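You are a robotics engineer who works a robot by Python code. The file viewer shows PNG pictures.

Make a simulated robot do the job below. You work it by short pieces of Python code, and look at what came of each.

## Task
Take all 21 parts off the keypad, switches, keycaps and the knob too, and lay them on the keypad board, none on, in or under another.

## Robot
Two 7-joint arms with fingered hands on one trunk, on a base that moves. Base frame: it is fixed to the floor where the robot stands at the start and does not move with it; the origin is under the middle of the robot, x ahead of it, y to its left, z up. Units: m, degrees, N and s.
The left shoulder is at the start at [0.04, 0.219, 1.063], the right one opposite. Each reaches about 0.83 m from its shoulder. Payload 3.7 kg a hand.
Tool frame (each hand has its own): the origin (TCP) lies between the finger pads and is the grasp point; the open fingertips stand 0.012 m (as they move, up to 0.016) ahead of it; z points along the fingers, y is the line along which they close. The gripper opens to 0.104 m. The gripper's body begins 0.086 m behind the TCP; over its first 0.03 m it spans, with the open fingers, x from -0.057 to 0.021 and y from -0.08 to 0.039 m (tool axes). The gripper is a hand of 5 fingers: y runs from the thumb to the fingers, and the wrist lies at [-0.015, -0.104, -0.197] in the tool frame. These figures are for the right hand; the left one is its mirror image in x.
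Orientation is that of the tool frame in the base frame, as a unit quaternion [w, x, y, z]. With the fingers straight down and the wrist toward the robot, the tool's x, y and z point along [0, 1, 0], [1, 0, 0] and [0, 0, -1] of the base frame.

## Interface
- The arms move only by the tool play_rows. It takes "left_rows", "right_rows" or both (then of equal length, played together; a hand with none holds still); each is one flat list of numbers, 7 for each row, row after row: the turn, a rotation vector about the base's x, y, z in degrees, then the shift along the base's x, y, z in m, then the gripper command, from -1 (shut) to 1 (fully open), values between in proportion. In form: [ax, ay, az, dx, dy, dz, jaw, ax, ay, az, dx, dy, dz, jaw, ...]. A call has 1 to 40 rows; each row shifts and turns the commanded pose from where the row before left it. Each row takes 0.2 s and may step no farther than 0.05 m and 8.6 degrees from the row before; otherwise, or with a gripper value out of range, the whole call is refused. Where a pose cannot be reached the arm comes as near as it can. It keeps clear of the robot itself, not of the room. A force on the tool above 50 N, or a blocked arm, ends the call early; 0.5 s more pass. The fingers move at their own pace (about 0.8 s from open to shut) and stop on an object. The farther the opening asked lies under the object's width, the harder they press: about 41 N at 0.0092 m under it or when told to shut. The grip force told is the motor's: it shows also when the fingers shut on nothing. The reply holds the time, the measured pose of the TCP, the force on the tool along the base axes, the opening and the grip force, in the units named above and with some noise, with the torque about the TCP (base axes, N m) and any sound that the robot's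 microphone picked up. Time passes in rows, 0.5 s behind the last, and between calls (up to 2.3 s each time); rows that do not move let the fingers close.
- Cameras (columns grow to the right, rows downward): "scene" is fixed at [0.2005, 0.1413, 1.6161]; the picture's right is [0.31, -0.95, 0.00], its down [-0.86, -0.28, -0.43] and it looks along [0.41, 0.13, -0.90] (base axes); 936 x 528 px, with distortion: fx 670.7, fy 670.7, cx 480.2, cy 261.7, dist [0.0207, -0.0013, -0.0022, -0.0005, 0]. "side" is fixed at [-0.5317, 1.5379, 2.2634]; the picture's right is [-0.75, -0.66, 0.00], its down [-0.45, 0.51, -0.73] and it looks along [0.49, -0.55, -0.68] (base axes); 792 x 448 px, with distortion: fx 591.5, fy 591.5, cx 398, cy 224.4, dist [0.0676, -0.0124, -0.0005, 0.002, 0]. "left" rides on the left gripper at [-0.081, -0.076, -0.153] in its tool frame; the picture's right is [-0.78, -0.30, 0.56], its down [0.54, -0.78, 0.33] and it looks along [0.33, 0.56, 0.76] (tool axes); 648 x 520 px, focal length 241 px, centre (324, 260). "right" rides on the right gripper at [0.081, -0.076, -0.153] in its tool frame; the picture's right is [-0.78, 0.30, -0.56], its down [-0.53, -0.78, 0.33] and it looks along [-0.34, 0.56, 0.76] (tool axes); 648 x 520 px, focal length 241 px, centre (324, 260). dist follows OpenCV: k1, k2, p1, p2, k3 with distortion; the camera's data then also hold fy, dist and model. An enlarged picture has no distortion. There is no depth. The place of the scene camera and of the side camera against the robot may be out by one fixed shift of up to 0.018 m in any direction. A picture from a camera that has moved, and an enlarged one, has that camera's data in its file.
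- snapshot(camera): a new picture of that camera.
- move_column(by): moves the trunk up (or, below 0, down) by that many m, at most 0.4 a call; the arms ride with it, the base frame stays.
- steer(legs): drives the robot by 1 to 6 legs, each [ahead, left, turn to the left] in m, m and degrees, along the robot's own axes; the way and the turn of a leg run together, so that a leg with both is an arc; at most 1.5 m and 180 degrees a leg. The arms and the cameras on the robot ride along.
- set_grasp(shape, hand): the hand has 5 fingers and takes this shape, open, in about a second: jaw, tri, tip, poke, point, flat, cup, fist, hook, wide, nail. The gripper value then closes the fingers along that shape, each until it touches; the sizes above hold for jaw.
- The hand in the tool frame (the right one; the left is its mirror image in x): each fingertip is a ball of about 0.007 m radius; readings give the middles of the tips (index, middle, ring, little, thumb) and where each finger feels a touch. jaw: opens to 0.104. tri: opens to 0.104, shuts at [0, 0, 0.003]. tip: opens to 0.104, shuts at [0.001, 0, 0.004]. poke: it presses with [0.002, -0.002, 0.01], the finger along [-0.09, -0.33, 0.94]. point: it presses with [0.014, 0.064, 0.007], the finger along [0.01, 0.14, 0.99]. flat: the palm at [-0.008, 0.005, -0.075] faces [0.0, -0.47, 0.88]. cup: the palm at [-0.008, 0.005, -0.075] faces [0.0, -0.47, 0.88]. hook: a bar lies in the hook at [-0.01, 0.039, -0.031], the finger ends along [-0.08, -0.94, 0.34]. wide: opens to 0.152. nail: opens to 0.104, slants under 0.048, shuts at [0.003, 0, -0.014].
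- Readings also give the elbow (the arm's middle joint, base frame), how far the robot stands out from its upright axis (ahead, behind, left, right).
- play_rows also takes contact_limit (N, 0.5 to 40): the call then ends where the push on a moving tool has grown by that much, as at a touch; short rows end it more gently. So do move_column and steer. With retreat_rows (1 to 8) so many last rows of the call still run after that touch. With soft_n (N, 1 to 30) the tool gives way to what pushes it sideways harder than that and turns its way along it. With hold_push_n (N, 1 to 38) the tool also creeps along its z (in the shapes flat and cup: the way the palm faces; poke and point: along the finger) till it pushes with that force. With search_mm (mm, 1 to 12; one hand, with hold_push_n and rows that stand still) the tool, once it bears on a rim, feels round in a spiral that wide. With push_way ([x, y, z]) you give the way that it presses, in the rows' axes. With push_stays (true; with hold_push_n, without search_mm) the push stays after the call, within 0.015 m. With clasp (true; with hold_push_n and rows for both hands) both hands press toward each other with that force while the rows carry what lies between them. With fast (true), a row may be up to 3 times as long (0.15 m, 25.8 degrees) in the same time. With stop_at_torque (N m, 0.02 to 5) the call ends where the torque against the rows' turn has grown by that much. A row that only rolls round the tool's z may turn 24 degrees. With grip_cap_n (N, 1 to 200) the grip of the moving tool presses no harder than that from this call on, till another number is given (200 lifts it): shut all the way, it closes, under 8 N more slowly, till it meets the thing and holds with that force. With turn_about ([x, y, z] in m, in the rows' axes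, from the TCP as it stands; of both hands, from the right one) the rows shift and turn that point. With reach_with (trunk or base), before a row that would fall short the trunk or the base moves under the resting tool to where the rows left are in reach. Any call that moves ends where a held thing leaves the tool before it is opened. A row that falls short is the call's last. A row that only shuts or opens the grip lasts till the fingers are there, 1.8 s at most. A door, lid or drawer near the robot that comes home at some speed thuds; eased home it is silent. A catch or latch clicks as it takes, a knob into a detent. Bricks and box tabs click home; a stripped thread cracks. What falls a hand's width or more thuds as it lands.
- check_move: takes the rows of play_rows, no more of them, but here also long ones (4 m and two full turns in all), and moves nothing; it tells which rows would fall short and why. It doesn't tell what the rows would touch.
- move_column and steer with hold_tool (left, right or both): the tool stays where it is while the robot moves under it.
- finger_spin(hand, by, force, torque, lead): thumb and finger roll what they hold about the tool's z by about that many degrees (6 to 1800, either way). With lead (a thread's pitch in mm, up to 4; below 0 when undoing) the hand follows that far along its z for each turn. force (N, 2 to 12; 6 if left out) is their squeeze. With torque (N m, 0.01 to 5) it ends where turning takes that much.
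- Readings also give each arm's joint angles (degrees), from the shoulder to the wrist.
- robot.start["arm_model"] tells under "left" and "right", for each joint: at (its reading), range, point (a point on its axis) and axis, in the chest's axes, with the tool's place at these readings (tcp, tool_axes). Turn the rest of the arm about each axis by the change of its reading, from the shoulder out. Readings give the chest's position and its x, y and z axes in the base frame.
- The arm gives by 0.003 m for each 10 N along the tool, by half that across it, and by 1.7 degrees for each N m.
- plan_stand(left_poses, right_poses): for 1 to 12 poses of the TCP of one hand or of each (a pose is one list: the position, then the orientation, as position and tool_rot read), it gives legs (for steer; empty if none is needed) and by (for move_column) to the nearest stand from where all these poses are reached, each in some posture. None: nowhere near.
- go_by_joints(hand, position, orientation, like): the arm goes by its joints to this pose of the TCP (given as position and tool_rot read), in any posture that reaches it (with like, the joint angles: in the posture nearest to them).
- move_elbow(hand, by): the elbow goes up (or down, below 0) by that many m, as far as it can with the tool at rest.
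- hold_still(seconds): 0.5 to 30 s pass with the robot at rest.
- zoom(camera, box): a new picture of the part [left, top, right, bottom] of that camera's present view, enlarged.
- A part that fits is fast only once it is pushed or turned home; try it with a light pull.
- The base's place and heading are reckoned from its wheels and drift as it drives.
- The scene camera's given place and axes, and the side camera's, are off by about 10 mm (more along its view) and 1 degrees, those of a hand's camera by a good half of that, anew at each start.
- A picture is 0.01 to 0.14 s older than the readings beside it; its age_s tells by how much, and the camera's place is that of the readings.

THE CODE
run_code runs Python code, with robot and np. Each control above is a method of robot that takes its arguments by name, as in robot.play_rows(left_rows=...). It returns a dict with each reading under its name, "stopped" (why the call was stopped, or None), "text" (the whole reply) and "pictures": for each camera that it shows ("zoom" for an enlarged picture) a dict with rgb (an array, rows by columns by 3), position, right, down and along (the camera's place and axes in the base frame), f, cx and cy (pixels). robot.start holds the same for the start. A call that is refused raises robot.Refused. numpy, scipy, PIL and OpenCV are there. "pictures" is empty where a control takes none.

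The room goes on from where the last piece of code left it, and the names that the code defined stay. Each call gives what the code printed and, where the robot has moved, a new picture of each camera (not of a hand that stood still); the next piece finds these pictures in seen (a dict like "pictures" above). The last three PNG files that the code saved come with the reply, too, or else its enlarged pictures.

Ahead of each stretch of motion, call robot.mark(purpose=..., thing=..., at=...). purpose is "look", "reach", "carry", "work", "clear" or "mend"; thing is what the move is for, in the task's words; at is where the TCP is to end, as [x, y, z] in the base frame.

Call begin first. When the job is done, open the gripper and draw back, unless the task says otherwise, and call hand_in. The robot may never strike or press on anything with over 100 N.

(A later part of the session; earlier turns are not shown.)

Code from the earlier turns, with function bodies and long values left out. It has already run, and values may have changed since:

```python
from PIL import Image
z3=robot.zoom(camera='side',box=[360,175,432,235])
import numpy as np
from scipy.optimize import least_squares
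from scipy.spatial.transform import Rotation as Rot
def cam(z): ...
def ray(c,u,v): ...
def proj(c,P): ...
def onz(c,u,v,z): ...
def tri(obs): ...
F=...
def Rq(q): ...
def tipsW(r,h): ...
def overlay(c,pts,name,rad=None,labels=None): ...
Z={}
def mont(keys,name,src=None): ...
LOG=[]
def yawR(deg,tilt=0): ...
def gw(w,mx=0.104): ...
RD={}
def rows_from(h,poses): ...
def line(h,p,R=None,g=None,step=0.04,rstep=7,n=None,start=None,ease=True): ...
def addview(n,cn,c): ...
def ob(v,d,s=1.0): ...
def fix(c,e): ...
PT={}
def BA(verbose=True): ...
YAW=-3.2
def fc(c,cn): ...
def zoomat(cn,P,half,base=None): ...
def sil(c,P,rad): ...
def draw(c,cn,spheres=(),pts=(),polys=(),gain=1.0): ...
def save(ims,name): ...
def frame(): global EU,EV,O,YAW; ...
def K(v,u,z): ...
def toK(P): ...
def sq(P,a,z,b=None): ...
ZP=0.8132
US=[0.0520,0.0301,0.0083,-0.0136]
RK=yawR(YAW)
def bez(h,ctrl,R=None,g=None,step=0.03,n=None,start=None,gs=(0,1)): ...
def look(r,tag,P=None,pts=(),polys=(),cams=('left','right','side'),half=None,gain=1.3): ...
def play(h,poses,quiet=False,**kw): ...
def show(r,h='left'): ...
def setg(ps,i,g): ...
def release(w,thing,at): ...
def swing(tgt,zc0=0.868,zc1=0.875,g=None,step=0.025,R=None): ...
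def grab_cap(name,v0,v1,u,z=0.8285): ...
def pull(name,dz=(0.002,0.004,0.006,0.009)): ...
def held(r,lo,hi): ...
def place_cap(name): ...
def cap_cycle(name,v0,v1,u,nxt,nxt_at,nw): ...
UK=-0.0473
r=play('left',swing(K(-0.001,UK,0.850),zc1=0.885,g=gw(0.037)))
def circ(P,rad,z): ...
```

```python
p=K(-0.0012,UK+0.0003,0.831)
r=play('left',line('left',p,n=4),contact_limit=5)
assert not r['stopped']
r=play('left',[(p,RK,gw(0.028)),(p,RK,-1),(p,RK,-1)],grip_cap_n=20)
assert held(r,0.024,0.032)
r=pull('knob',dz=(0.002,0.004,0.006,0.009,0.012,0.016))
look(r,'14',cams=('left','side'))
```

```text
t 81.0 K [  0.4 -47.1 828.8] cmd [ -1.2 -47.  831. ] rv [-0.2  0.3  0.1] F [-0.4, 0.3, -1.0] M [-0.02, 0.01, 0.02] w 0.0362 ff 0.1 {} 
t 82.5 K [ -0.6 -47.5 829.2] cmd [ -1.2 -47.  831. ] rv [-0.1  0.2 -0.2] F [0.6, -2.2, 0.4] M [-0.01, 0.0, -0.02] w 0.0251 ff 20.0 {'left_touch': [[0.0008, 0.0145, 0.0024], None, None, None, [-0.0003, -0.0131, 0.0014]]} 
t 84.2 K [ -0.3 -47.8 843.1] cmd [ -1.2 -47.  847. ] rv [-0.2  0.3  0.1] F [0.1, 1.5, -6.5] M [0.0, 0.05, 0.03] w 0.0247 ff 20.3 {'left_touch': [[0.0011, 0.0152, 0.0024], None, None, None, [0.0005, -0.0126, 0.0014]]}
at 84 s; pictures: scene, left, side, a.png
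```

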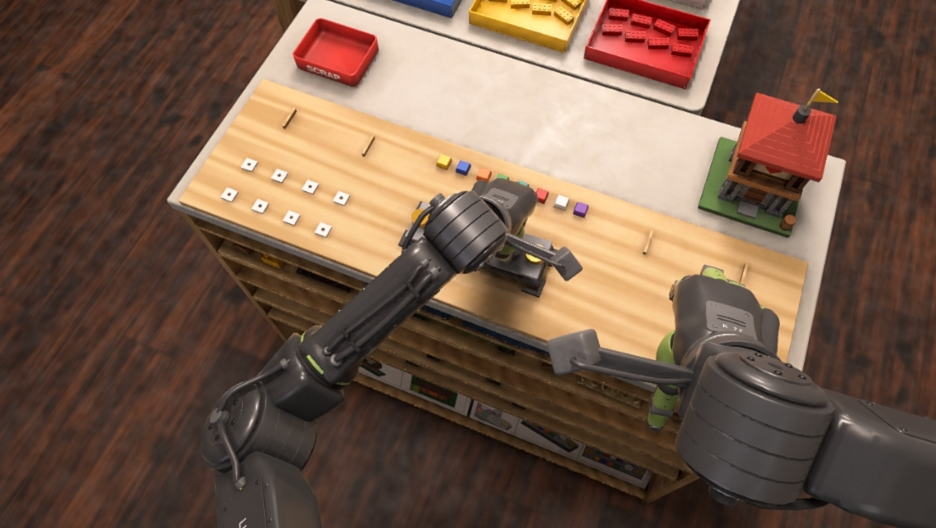

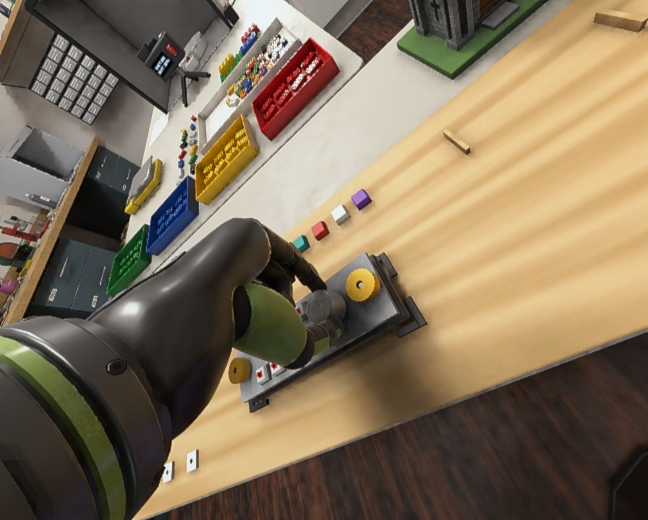

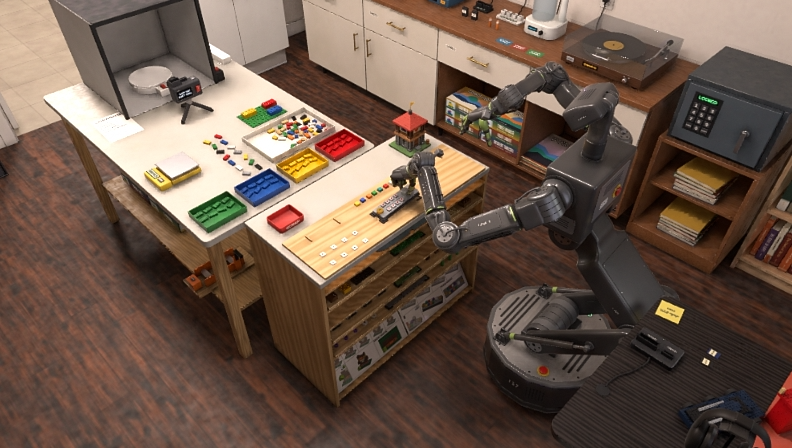

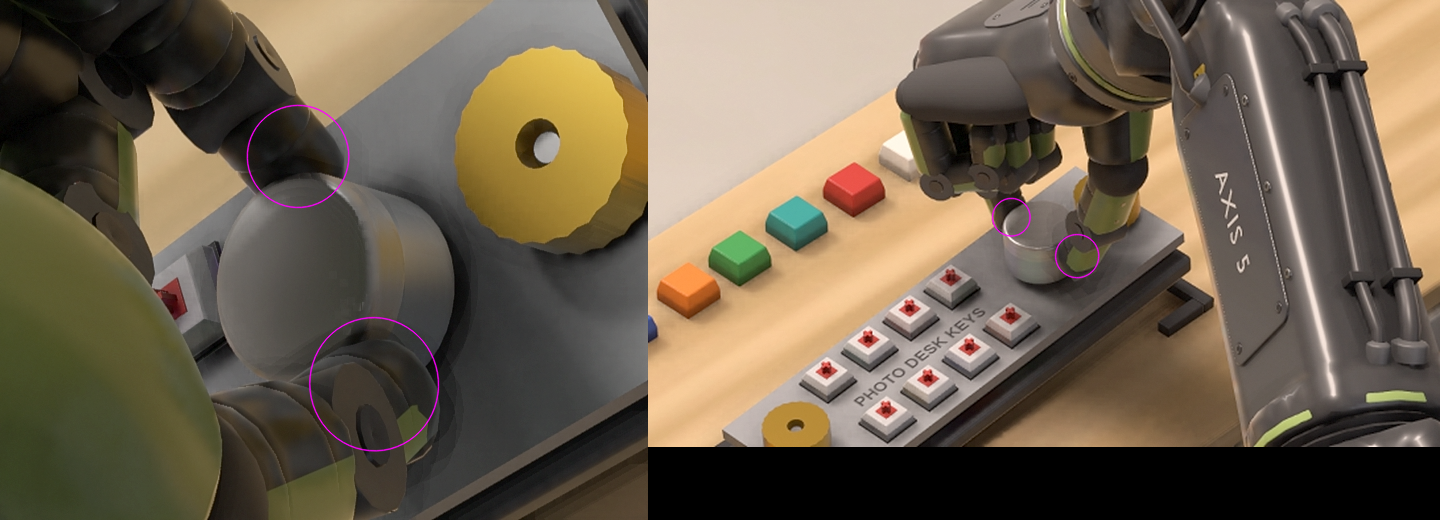

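```python
robot.mark(purpose='mend',thing='keypad',at=list(K(-0.0012,UK+0.0003,0.831)))
p=K(-0.0012,UK+0.0003,0.831)
r=play('left',line('left',p,n=8),contact_limit=11)
look(r,'15',cams=('left','side','right'),polys=[sq(O,0.058,ZP,0.190)])
```

```text
t 86.0 K [ -0.3 -50.  831.8] cmd [ -1.2 -47.  831. ] rv [ 0.   0.  -0.1] F [0.2, -2.8, 4.3] M [0.0, -0.02, 0.03] w 0.0243 ff 19.7 {'left_touch': [[0.0018, 0.0149, 0.003], None, None, None, [0.001, -0.0136, 0.0024]]}
at 86 s; pictures: scene, left, side, a.png, b.png
```

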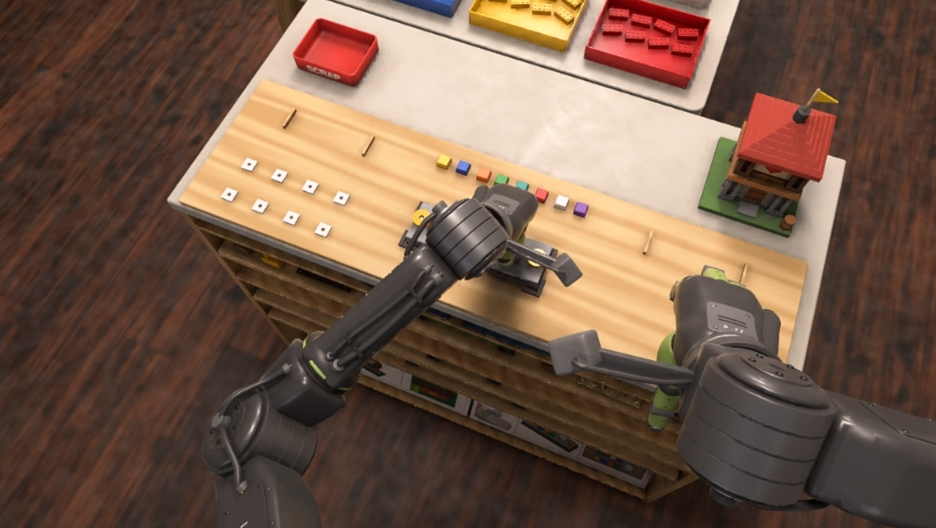

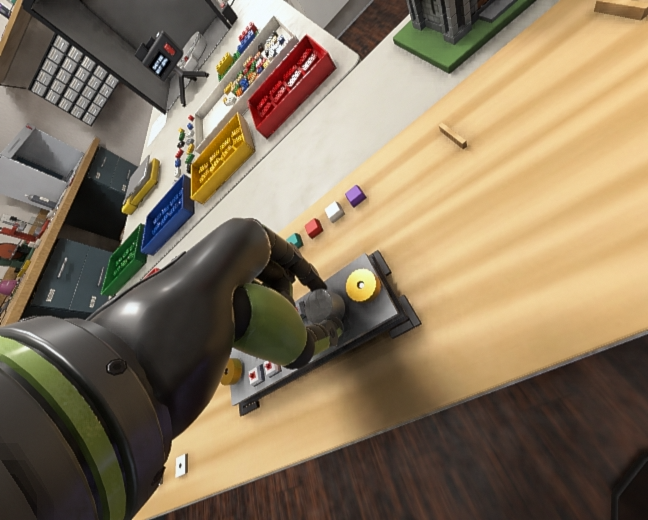

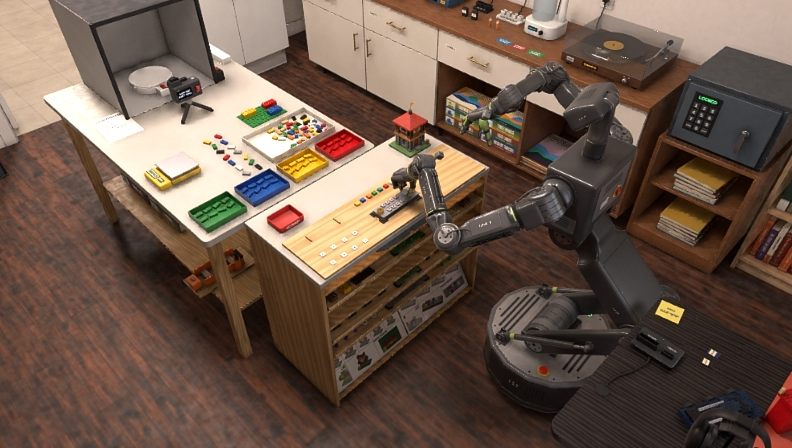

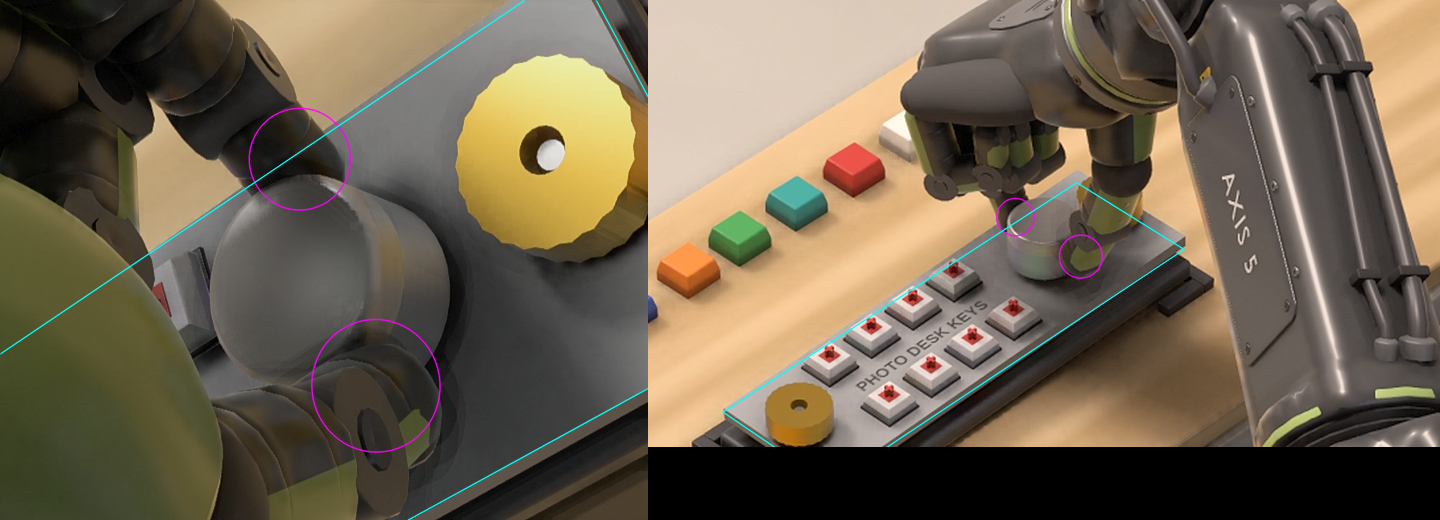

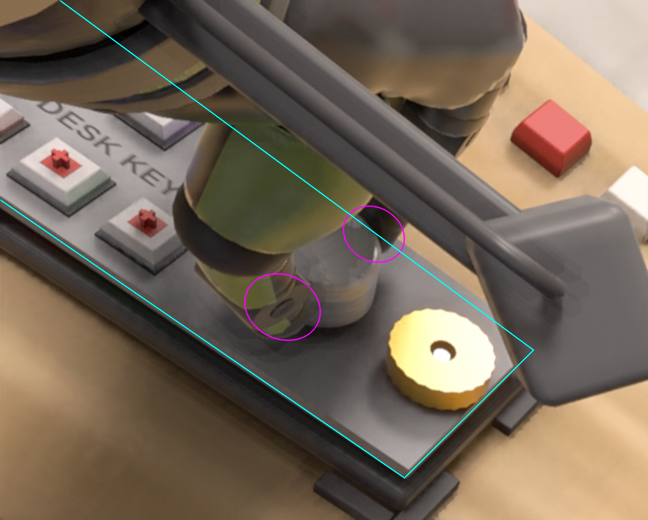

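```python
a=cam(robot.zoom(camera='side',box=[360,175,432,235]))
b=cam(robot.zoom(camera='scene',box=[390,185,570,305]))
c=zoomat('left',K(0,-0.095,0.8),54)
d=zoomat('left',K(-0.03,0.09,0.8),54)
save([a['rgb'],cam(z3)['rgb']],'a.png');save([b['rgb']],'b.png');save([c['rgb'],d['rgb']],'c.png')
```

```text
at 86 s; pictures: a.png, b.png, c.png
```

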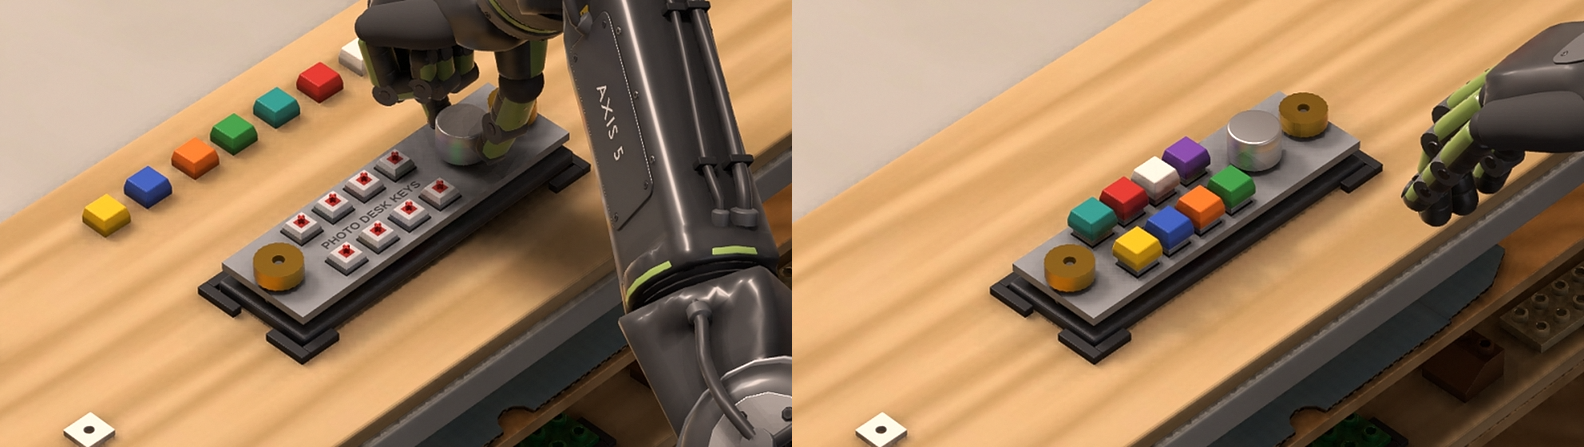

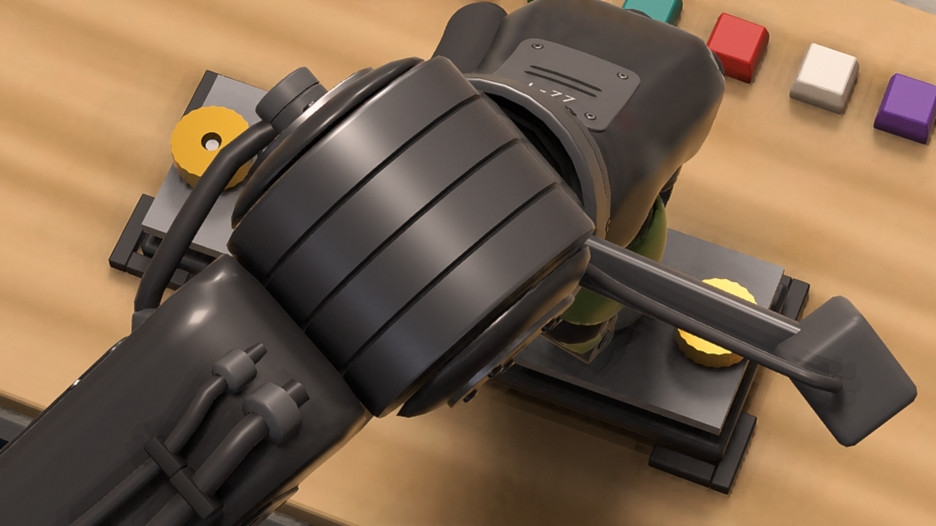

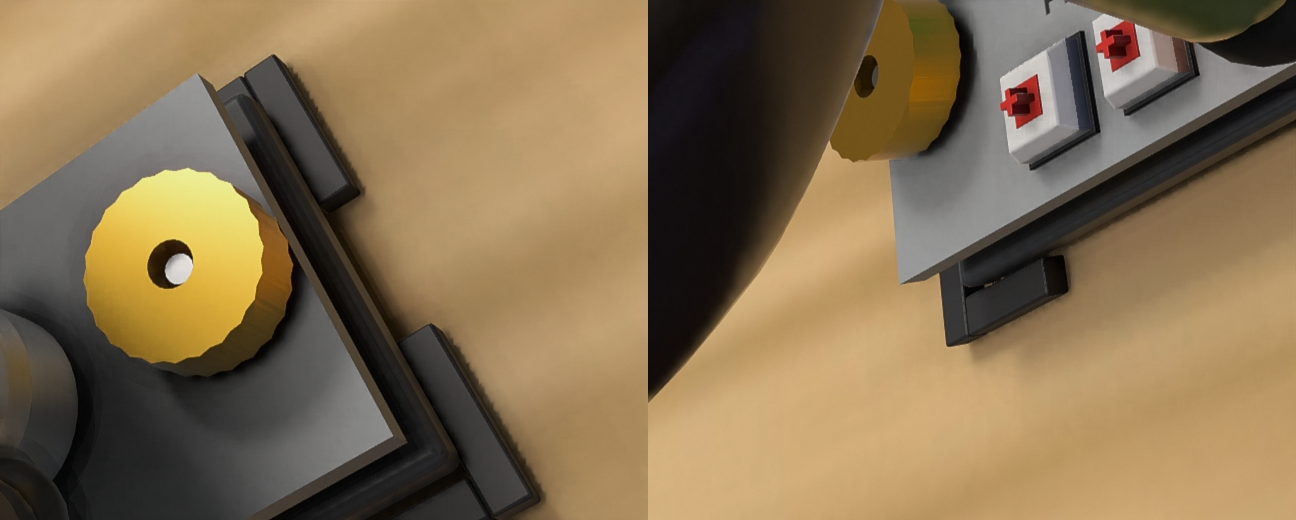

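```python
cs=fc(b,'scene');cd=fc(a,'side')
for n,u1,u2 in[('pNR',(721,431),(569.5,135.5)),('pFR',(784,268),(489,84)),('pNL',(141,227),(303,315.5))]:
    P,e=tri([(cs,u1),(cd,u2)]);P0,e0=tri([(cs,F[n]['scene']),(cd,F[n]['side'])])
    print(n,(toK(P)-toK(P0))*1000,e)
```

```text
pNR [-0.3054 -1.0505  4.3582] [np.float64(4.1539750742970885e-05), np.float64(4.1539750742773323e-05)]
pFR [-0.4468 -0.5542  5.614 ] [np.float64(0.0002739021742911797), np.float64(0.0002739021742914366)]
pNL [-0.0181 -0.6794 -0.1095] [np.float64(0.000819601160513431), np.float64(0.0008196011605135948)]
at 86 s; pictures: none, as the robot has not moved
```

```python
robot.mark(purpose='mend',thing='keypad',at=list(K(-0.0012,UK+0.003,0.830)))
ps=[(K(-0.0012,UK+0.001,0.8335),RK,-1),(K(-0.0012,UK+0.0025,0.836),RK,-1),(K(-0.0010,UK+0.0042,0.8365),RK,-1),(K(-0.0010,UK+0.0046,0.835),RK,-1),(K(-0.0010,UK+0.0046,0.833),RK,-1),(K(-0.0010,UK+0.004,0.8312),RK,-1),(K(-0.0010,UK+0.002,0.8305),RK,-1)]
r=play('left',ps,contact_limit=16)
a=cam(robot.zoom(camera='side',box=[360,175,432,235]))
b=cam(robot.zoom(camera='scene',box=[390,185,570,305]))
save([a['rgb'],cam(z3)['rgb']],'a.png');save([b['rgb']],'b.png')
```

```text
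t 87.8 K [  0.2 -48.1 829.3] cmd [ -1.  -45.3 830.5] rv [-0.2  0.2 -0. ] F [0.1, -3.9, 0.2] M [-0.03, -0.02, -0.01] w 0.0247 ff 20.0 {'left_touch': [[0.0003, 0.0149, 0.0023], None, None, None, [0.0001, -0.0133, 0.002]]}
at 88 s; pictures: scene, left, side, a.png, b.png
```

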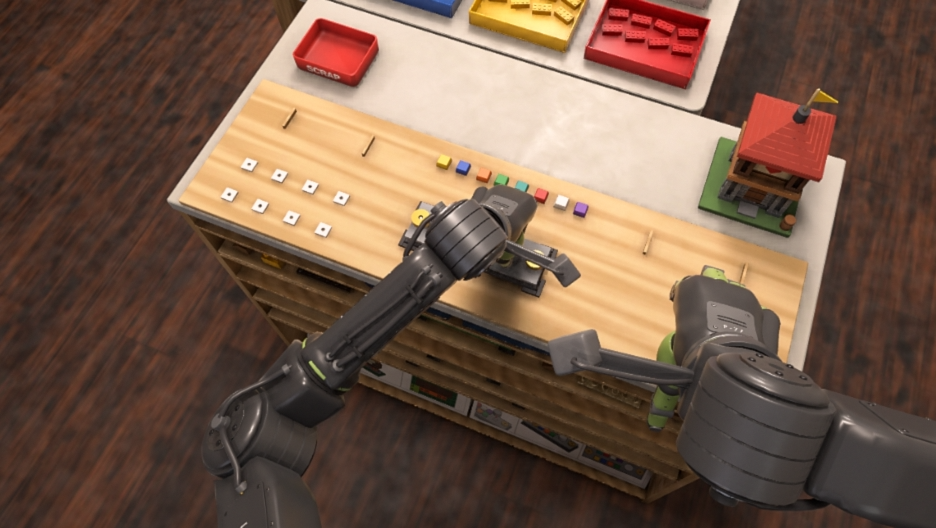

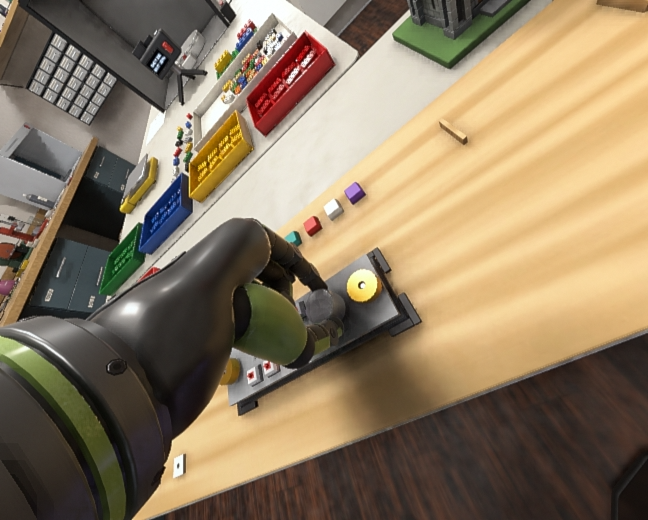

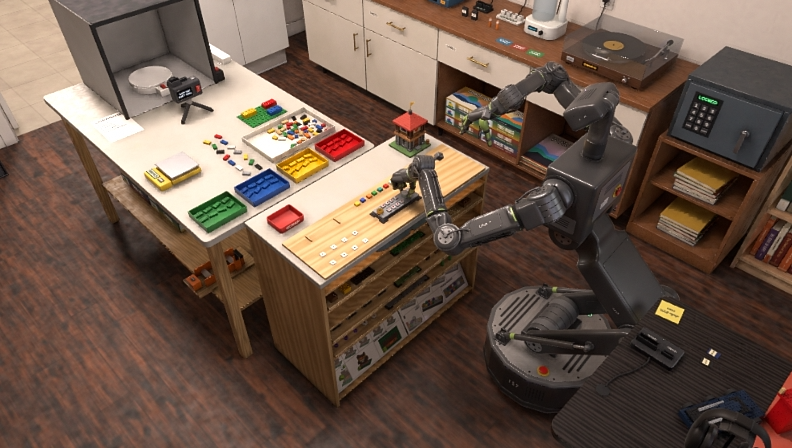

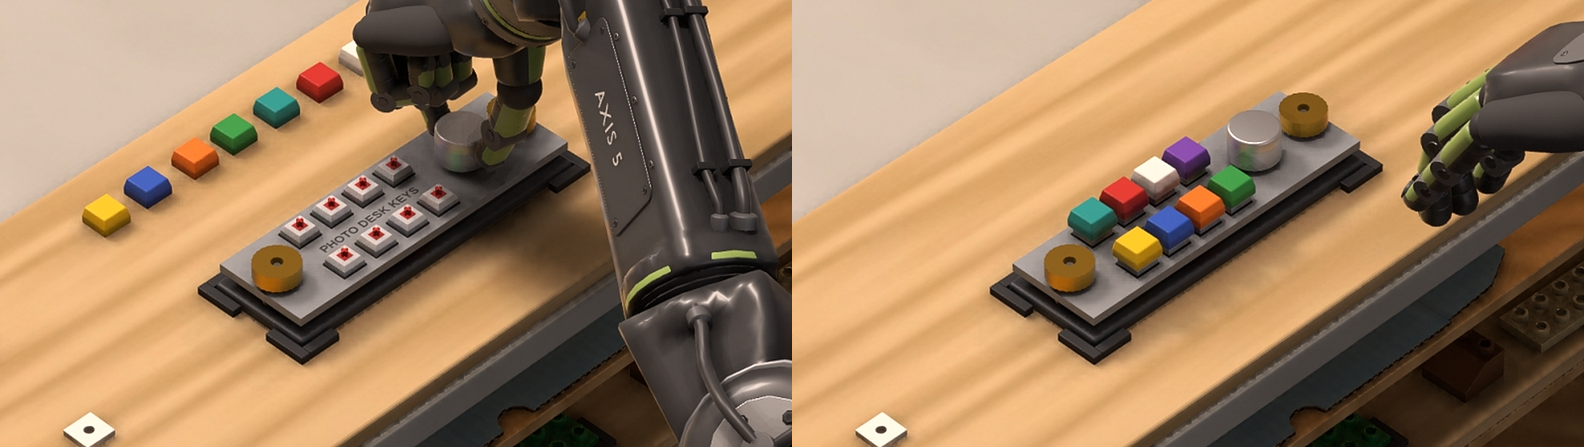

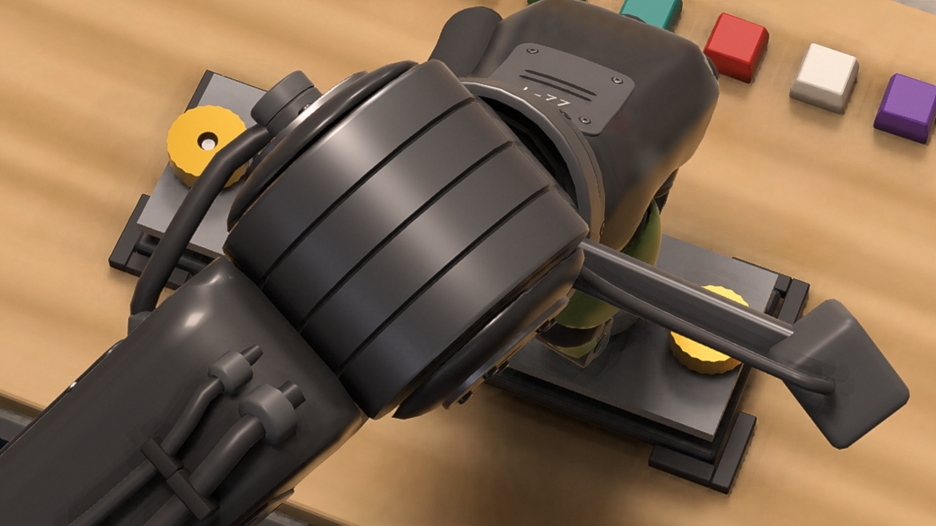

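```python
cs=fc(seen['side'],'side')
for z in(0.70,0.75,0.80):
    print(z,[np.round(onz(cs,*uv,z),3) for uv in[(664,294),(553,425),(792,372)]])
print('cabinet foot',onz(cs,337,403,0),onz(cs,477,277,0))
print('base rim',[np.round(onz(cs,*uv,0.2),3) for uv in[(490,325),(530,288),(550,385),(500,365)]])
a=cam(robot.zoom(camera='side',box=[420,220,792,448]))
Image.fromarray(a['rgb']).save('a.png')
def quat(R):
    q=R.as_quat();return [float(q[3]),float(q[0]),float(q[1]),float(q[2])]
def pose(p,R): return [float(x) for x in p]+quat(R)
L=[pose(K(0,UK,0.83),RK),pose(K(0.11,-0.145,0.805),RK),pose(PT['HF0']+[0,0,0.015],RK),pose(PT['HN0']+[0,0,0.015],RK),pose(K(0.095,0.28,0.81),RK),pose(K(0.016,0.052,0.825),RK)]
Rr=[pose(K(0,-0.083,0.835),yawR(YAW+60)),pose(K(0,0,0.82),RK),pose(K(0.095,-0.28,0.81),RK)]
x=robot.plan_stand(left_poses=L,right_poses=Rr);print(x['text'])
```

```text
0.7 [array([-0.328, -0.037,  0.7  ]), array([-0.294,  0.632,  0.7  ]), array([-0.73 ,  0.012,  0.7  ])]
0.75 [array([-0.335,  0.013,  0.75 ]), array([-0.302,  0.661,  0.75 ]), array([-0.723,  0.061,  0.75 ])]
0.8 [array([-0.341,  0.064,  0.8  ]), array([-0.309,  0.69 ,  0.8  ]), array([-0.717,  0.11 ,  0.8  ])]
cabinet foot [0.5507 0.7341 0.    ] [ 0.519  -0.2384  0.    ]
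base rim [array([0.221, 0.11 , 0.2  ]), array([ 0.204, -0.184,  0.2  ]), array([-0.122,  0.198,  0.2  ]), array([0.076, 0.25 , 0.2  ])]
legs: [[0.15, 0.15, 0.0]]
by: 0.0
at 88 s; pictures: scene, side, a.png
```

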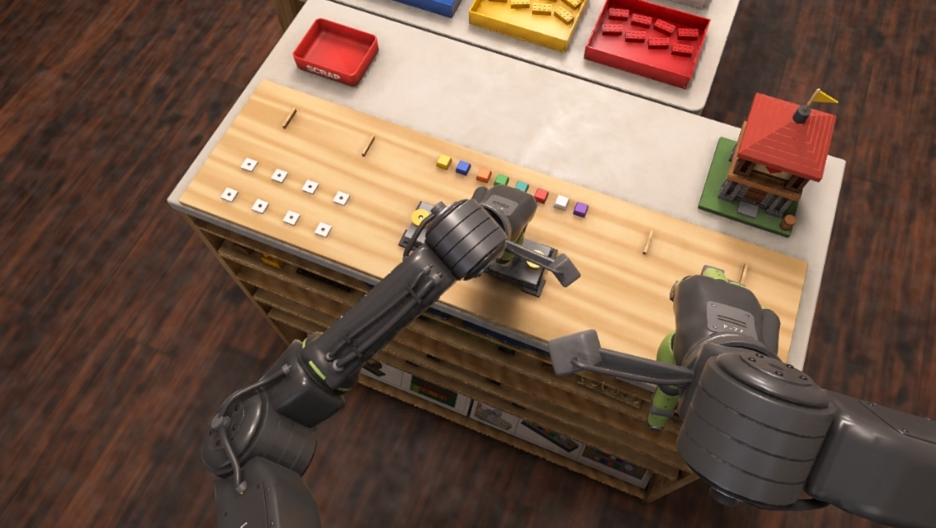

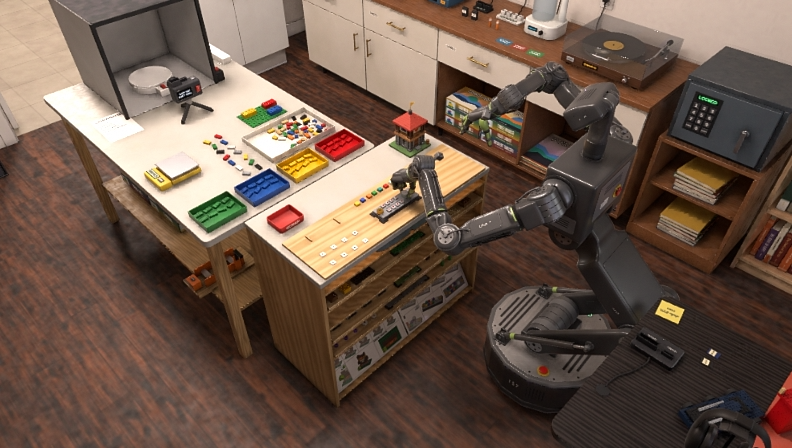

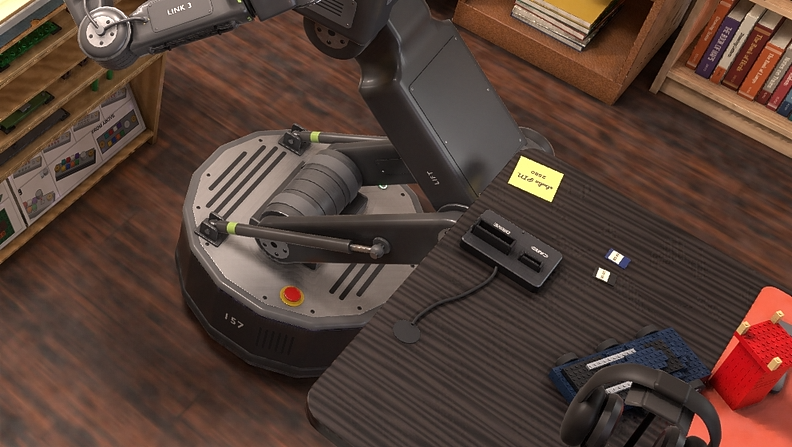

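```python
robot.mark(purpose='clear',thing='knob',at=list(K(-0.001,UK,0.862)))
r=play('left',[(K(-0.001,UK,0.8305),RK,gw(0.037))])
r=play('left',line('left',K(-0.001,UK,0.862),n=3))
Z['l_pre']=zoomat('left',K(0,-0.02,0.813),110);addview('l_pre','left',Z['l_pre'])
RD['pre']=r
robot.mark(purpose='reach',thing='keypad',at=list(K(0,-0.083,0.83)))
r=robot.steer(legs=[[0.11,0.02,0],[0.02,0.20,0]],hold_tool='both')
print(r['text'])
```

```text
t 88.4 K [  0.4 -48.1 829.4] cmd [ -1.  -47.3 830.5] rv [0.  0.  0.1] F [-0.1, -1.2, 1.3] M [0.0, -0.01, 0.0] w 0.029 ff 0.1 {'left_touch': [None, None, None, None, [0.0006, -0.013, 0.002]]} 
t 89.5 K [  0.8 -46.8 860.4] cmd [ -1.  -47.3 862. ] rv [0.  0.  0.1] F [-0.7, 0.4, 0.5] M [-0.02, 0.0, 0.01] w 0.0402 ff 0.1 {} 
t: 96.7
left_position: [0.5899, 0.2433, 0.8607]
left_tool_rot: [-0.002, 0.731, 0.682, -0.001]
left_force: [0.2, 0.1, -0.7]
left_moment: [0.01, 0.0, 0.02]
left_grip_width: 0.0402
left_finger_force: 0.0
left_shape: tip
left_fingertips: [[0.0006, 0.0257, 0.0038], [0.0093, -0.0036, -0.0471], [0.0246, -0.0069, -0.0545], [0.0372, -0.0069, -0.0627], [-0.0003, -0.0271, 0.0034]]
left_joint angles: [56.6, 16.0, -55.0, 115.9, 28.5, -110.2, 60.9]
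left_elbow: [0.4379, 0.5103, 0.9037]
right_position: [0.4244, 0.0517, 1.0531]
right_tool_rot: [0.0, 0.708, 0.707, -0.001]
right_force: [-0.5, 0.1, 0.8]
right_moment: [0.0, 0.02, -0.01]
right_grip_width: 0.1038
right_finger_force: 0.0
right_shape: jaw
right_fingertips: [[0.0057, 0.0578, 0.0024], [-0.0113, 0.0598, 0.0043], [-0.0282, 0.0591, 0.0001], [-0.0437, 0.0572, -0.0194], [-0.0001, -0.0585, 0.0024]]
right_joint angles: [111.6, 50.2, -56.4, 141.3, -79.1, 111.1, -89.8]
right_elbow: [0.3676, -0.2354, 1.1562]
trunk travel left (down, up): [-0.302, 0.169]
robot x, y, heading: [0.1319, 0.2177, -0.4]
stands out: [0.507, 0.398, 0.359, 0.527]
chest position: [0.133, 0.2177, 1.0647]
chest axes: [[1.0, -0.0014, -0.0013], [0.0014, 1.0, 0.001], [0.0013, -0.001, 1.0]]
at 97 s; pictures: scene, right, left, side, 204_zoom.png
```

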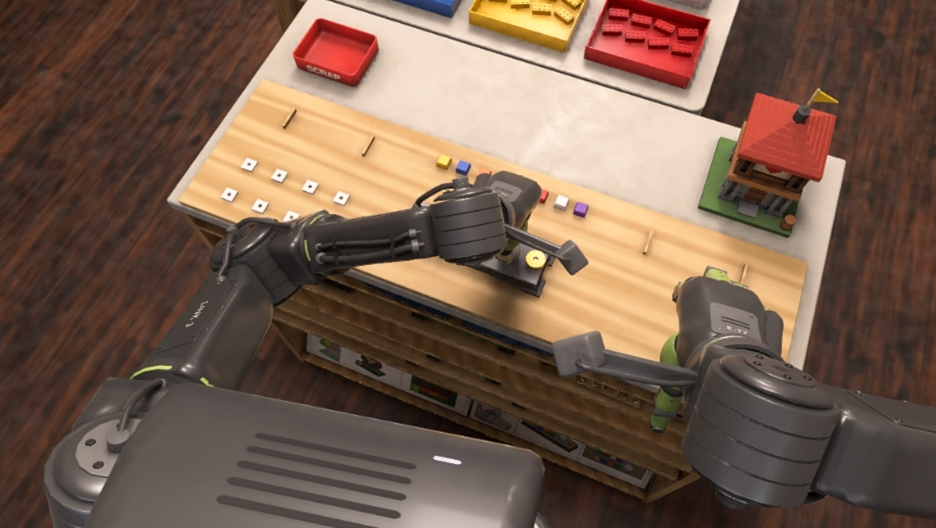

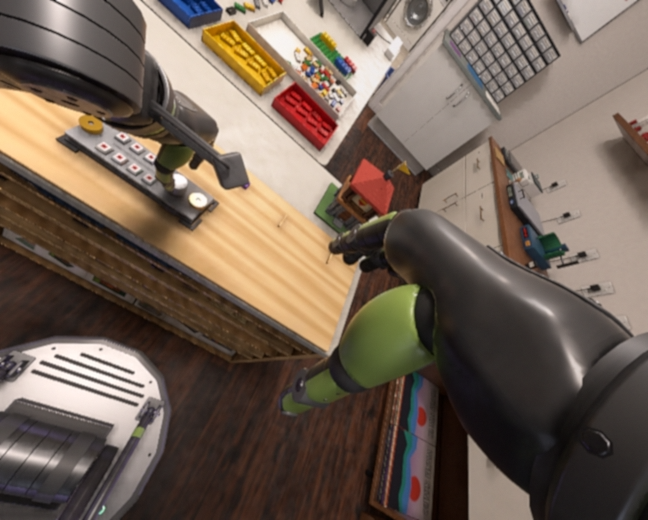

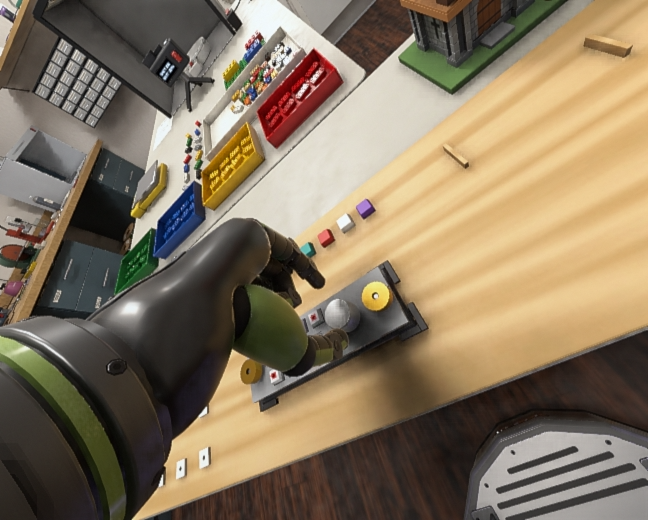

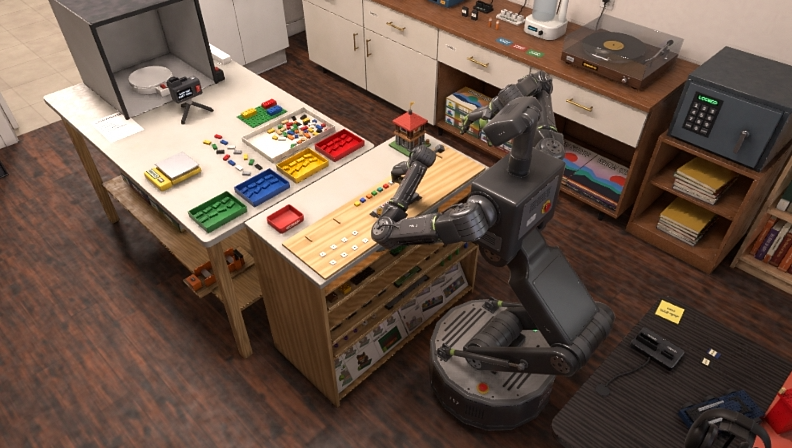

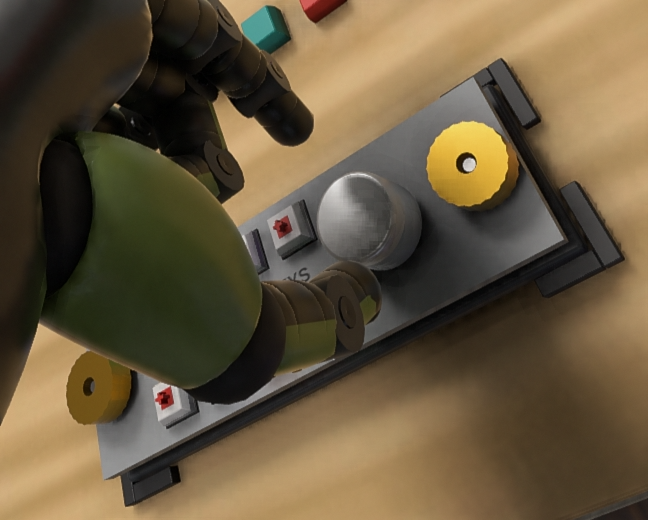

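```python
RD['post']=r
bl=seen['left'];br=seen['right']
Z['l_post']=zoomat('left',K(0,-0.02,0.813),110,bl)
Z['l_postR']=zoomat('left',PT['R3n'],54,bl)
Z['l_postR4']=zoomat('left',PT['R4n'],54,bl)
Z['l_postH']=zoomat('left',PT['HN2'],54,bl)
Z['r_post']=zoomat('right',K(0,-0.06,0.813),54,br)
Z['r_post2']=zoomat('right',K(0,0.07,0.813),54,br)
Z['r_postR']=zoomat('right',(PT['R3n']+PT['R4n'])/2,54,br)
allp=list(PT.values())
save([draw(Z[k],'left',pts=allp) for k in['l_post','l_postH']],'a.png')
save([draw(Z[k],'left',pts=allp) for k in['l_postR','l_postR4']],'b.png')
save([draw(Z[k],'right',pts=allp) for k in['r_post','r_post2','r_postR']],'c.png')
```

```text
at 97 s; pictures: a.png, b.png, c.png
```

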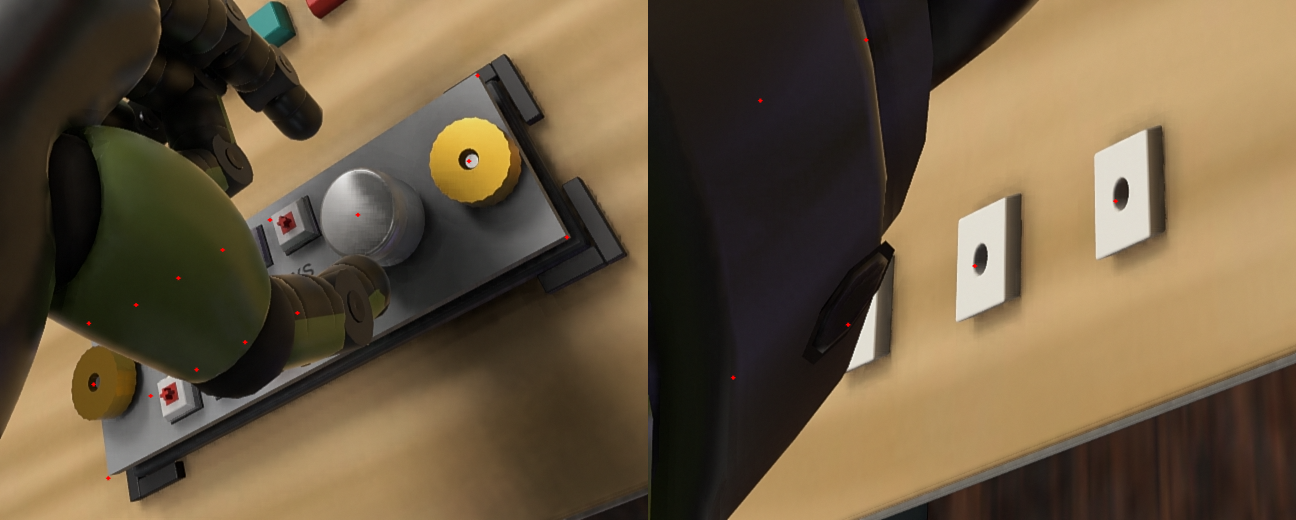

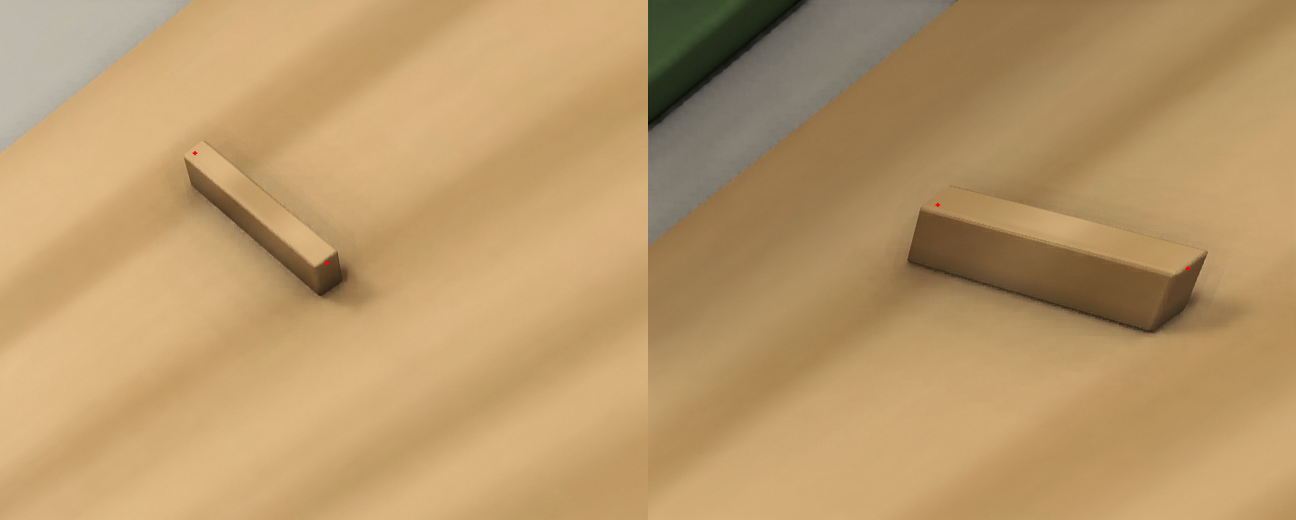

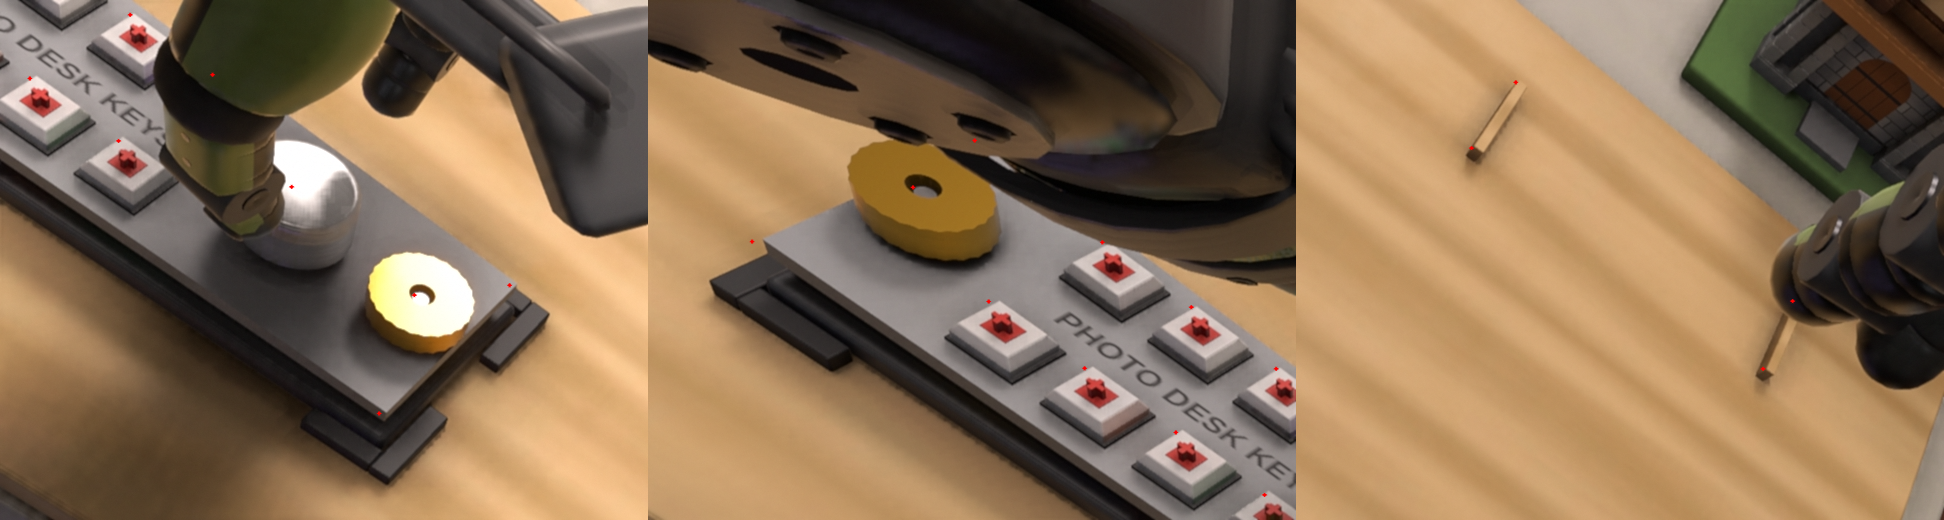

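```python
PT0={k:v.copy() for k,v in PT.items()};O0=O.copy();EU0=EU.copy();EV0=EV.copy();YAW0=YAW
for n in ['nutL','nutR','knob','pNL','pNR','pFL','pFR']: PT0[n]=PT0[n]+EU0*0.0008
REG=[('l_post','left','nutR',(468.5,159)),('l_post','left','nutL',(94,382)),('l_post','left','pFR',(474,72)),('l_post','left','pNR',(562,236)),('l_post','left','pNL',(109.5,475)),
('l_postH','left','HN3',(473,193)),('l_postH','left','HN2',(332.5,258.5)),('l_postR','left','R3n',(326,259)),('l_postR','left','R3f',(194,149)),('l_postR4','left','R4n',(540,263)),('l_postR4','left','R4f',(288,197))]
REGR=[('r_post','right','nutR',(422,294)),('r_post','right','pNR',(386,416)),('r_post','right','pFR',(515,286)),('r_post2','right','nutL',(275.5,186)),('r_post2','right','pNL',(116,240)),('r_postR','right','R3n',(179,150)),('r_postR','right','R3f',(224,84)),('r_postR','right','R4n',(468,371))]
def T(x,P): return Rot.from_euler('z',x[3]).apply(P-O0)+O0+x[:3]
def reg(L):
    def f(x):
        out=[]
        for v,cn,n,uv in L:
            c=fc(Z[v],cn);o,d=ray(c,*uv);out+=list(np.cross(T(x,PT0[n])-o,d)*1000)
        return np.array(out+[x[2]*1000*0.5])
    s=least_squares(f,np.zeros(4),x_scale=0.001);print(s.x[:3]*1000,np.degrees(s.x[3]),np.round(np.linalg.norm(s.fun[:-1].reshape(-1,3),axis=1),1));return s.x
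xl=reg(REG);xr=reg(REGR)
xpre=reg([('l_pre','left','nutR',(466.5,162)),('l_pre','left','nutL',(90,386.5)),('l_pre','left','pFR',(473,76)),('l_pre','left','pNR',(560,239)),('l_pre','left','pNL',(106,479))])
robot.mark(purpose='reach',thing='keypad',at=list(K(0,-0.083,0.83)))
r=robot.set_grasp(shape='point',hand='right')
print(r['right_fingertips'],r['right_grip_width'],r['right_position'],r['left_position'])
```

```text
[ 0.8826 -0.7436 -0.4621] 0.02702550260781821 [0.4 0.2 0.8 0.9 0.4 0.3 0.4 0.1 0.1 0.4 0.6]
[ 1.7093 -1.7016 -0.7461] -0.2226522359617517 [0.6 1.  0.3 0.4 0.3 0.3 0.3 0.6]
[ 0.0689  1.307  -0.7021] 0.11281618211900737 [0.4 0.2 0.4 0.9 0.4]
[[0.0146, 0.0658, -0.0029], [-0.0091, -0.0072, -0.0556], [-0.0241, -0.0109, -0.0575], [-0.0363, -0.0115, -0.062], [0.0177, 0.0325, -0.0259]] 0.0 [0.4241, 0.0517, 1.0532] [0.5897, 0.2433, 0.861]
at 98 s; pictures: scene, right, side
```

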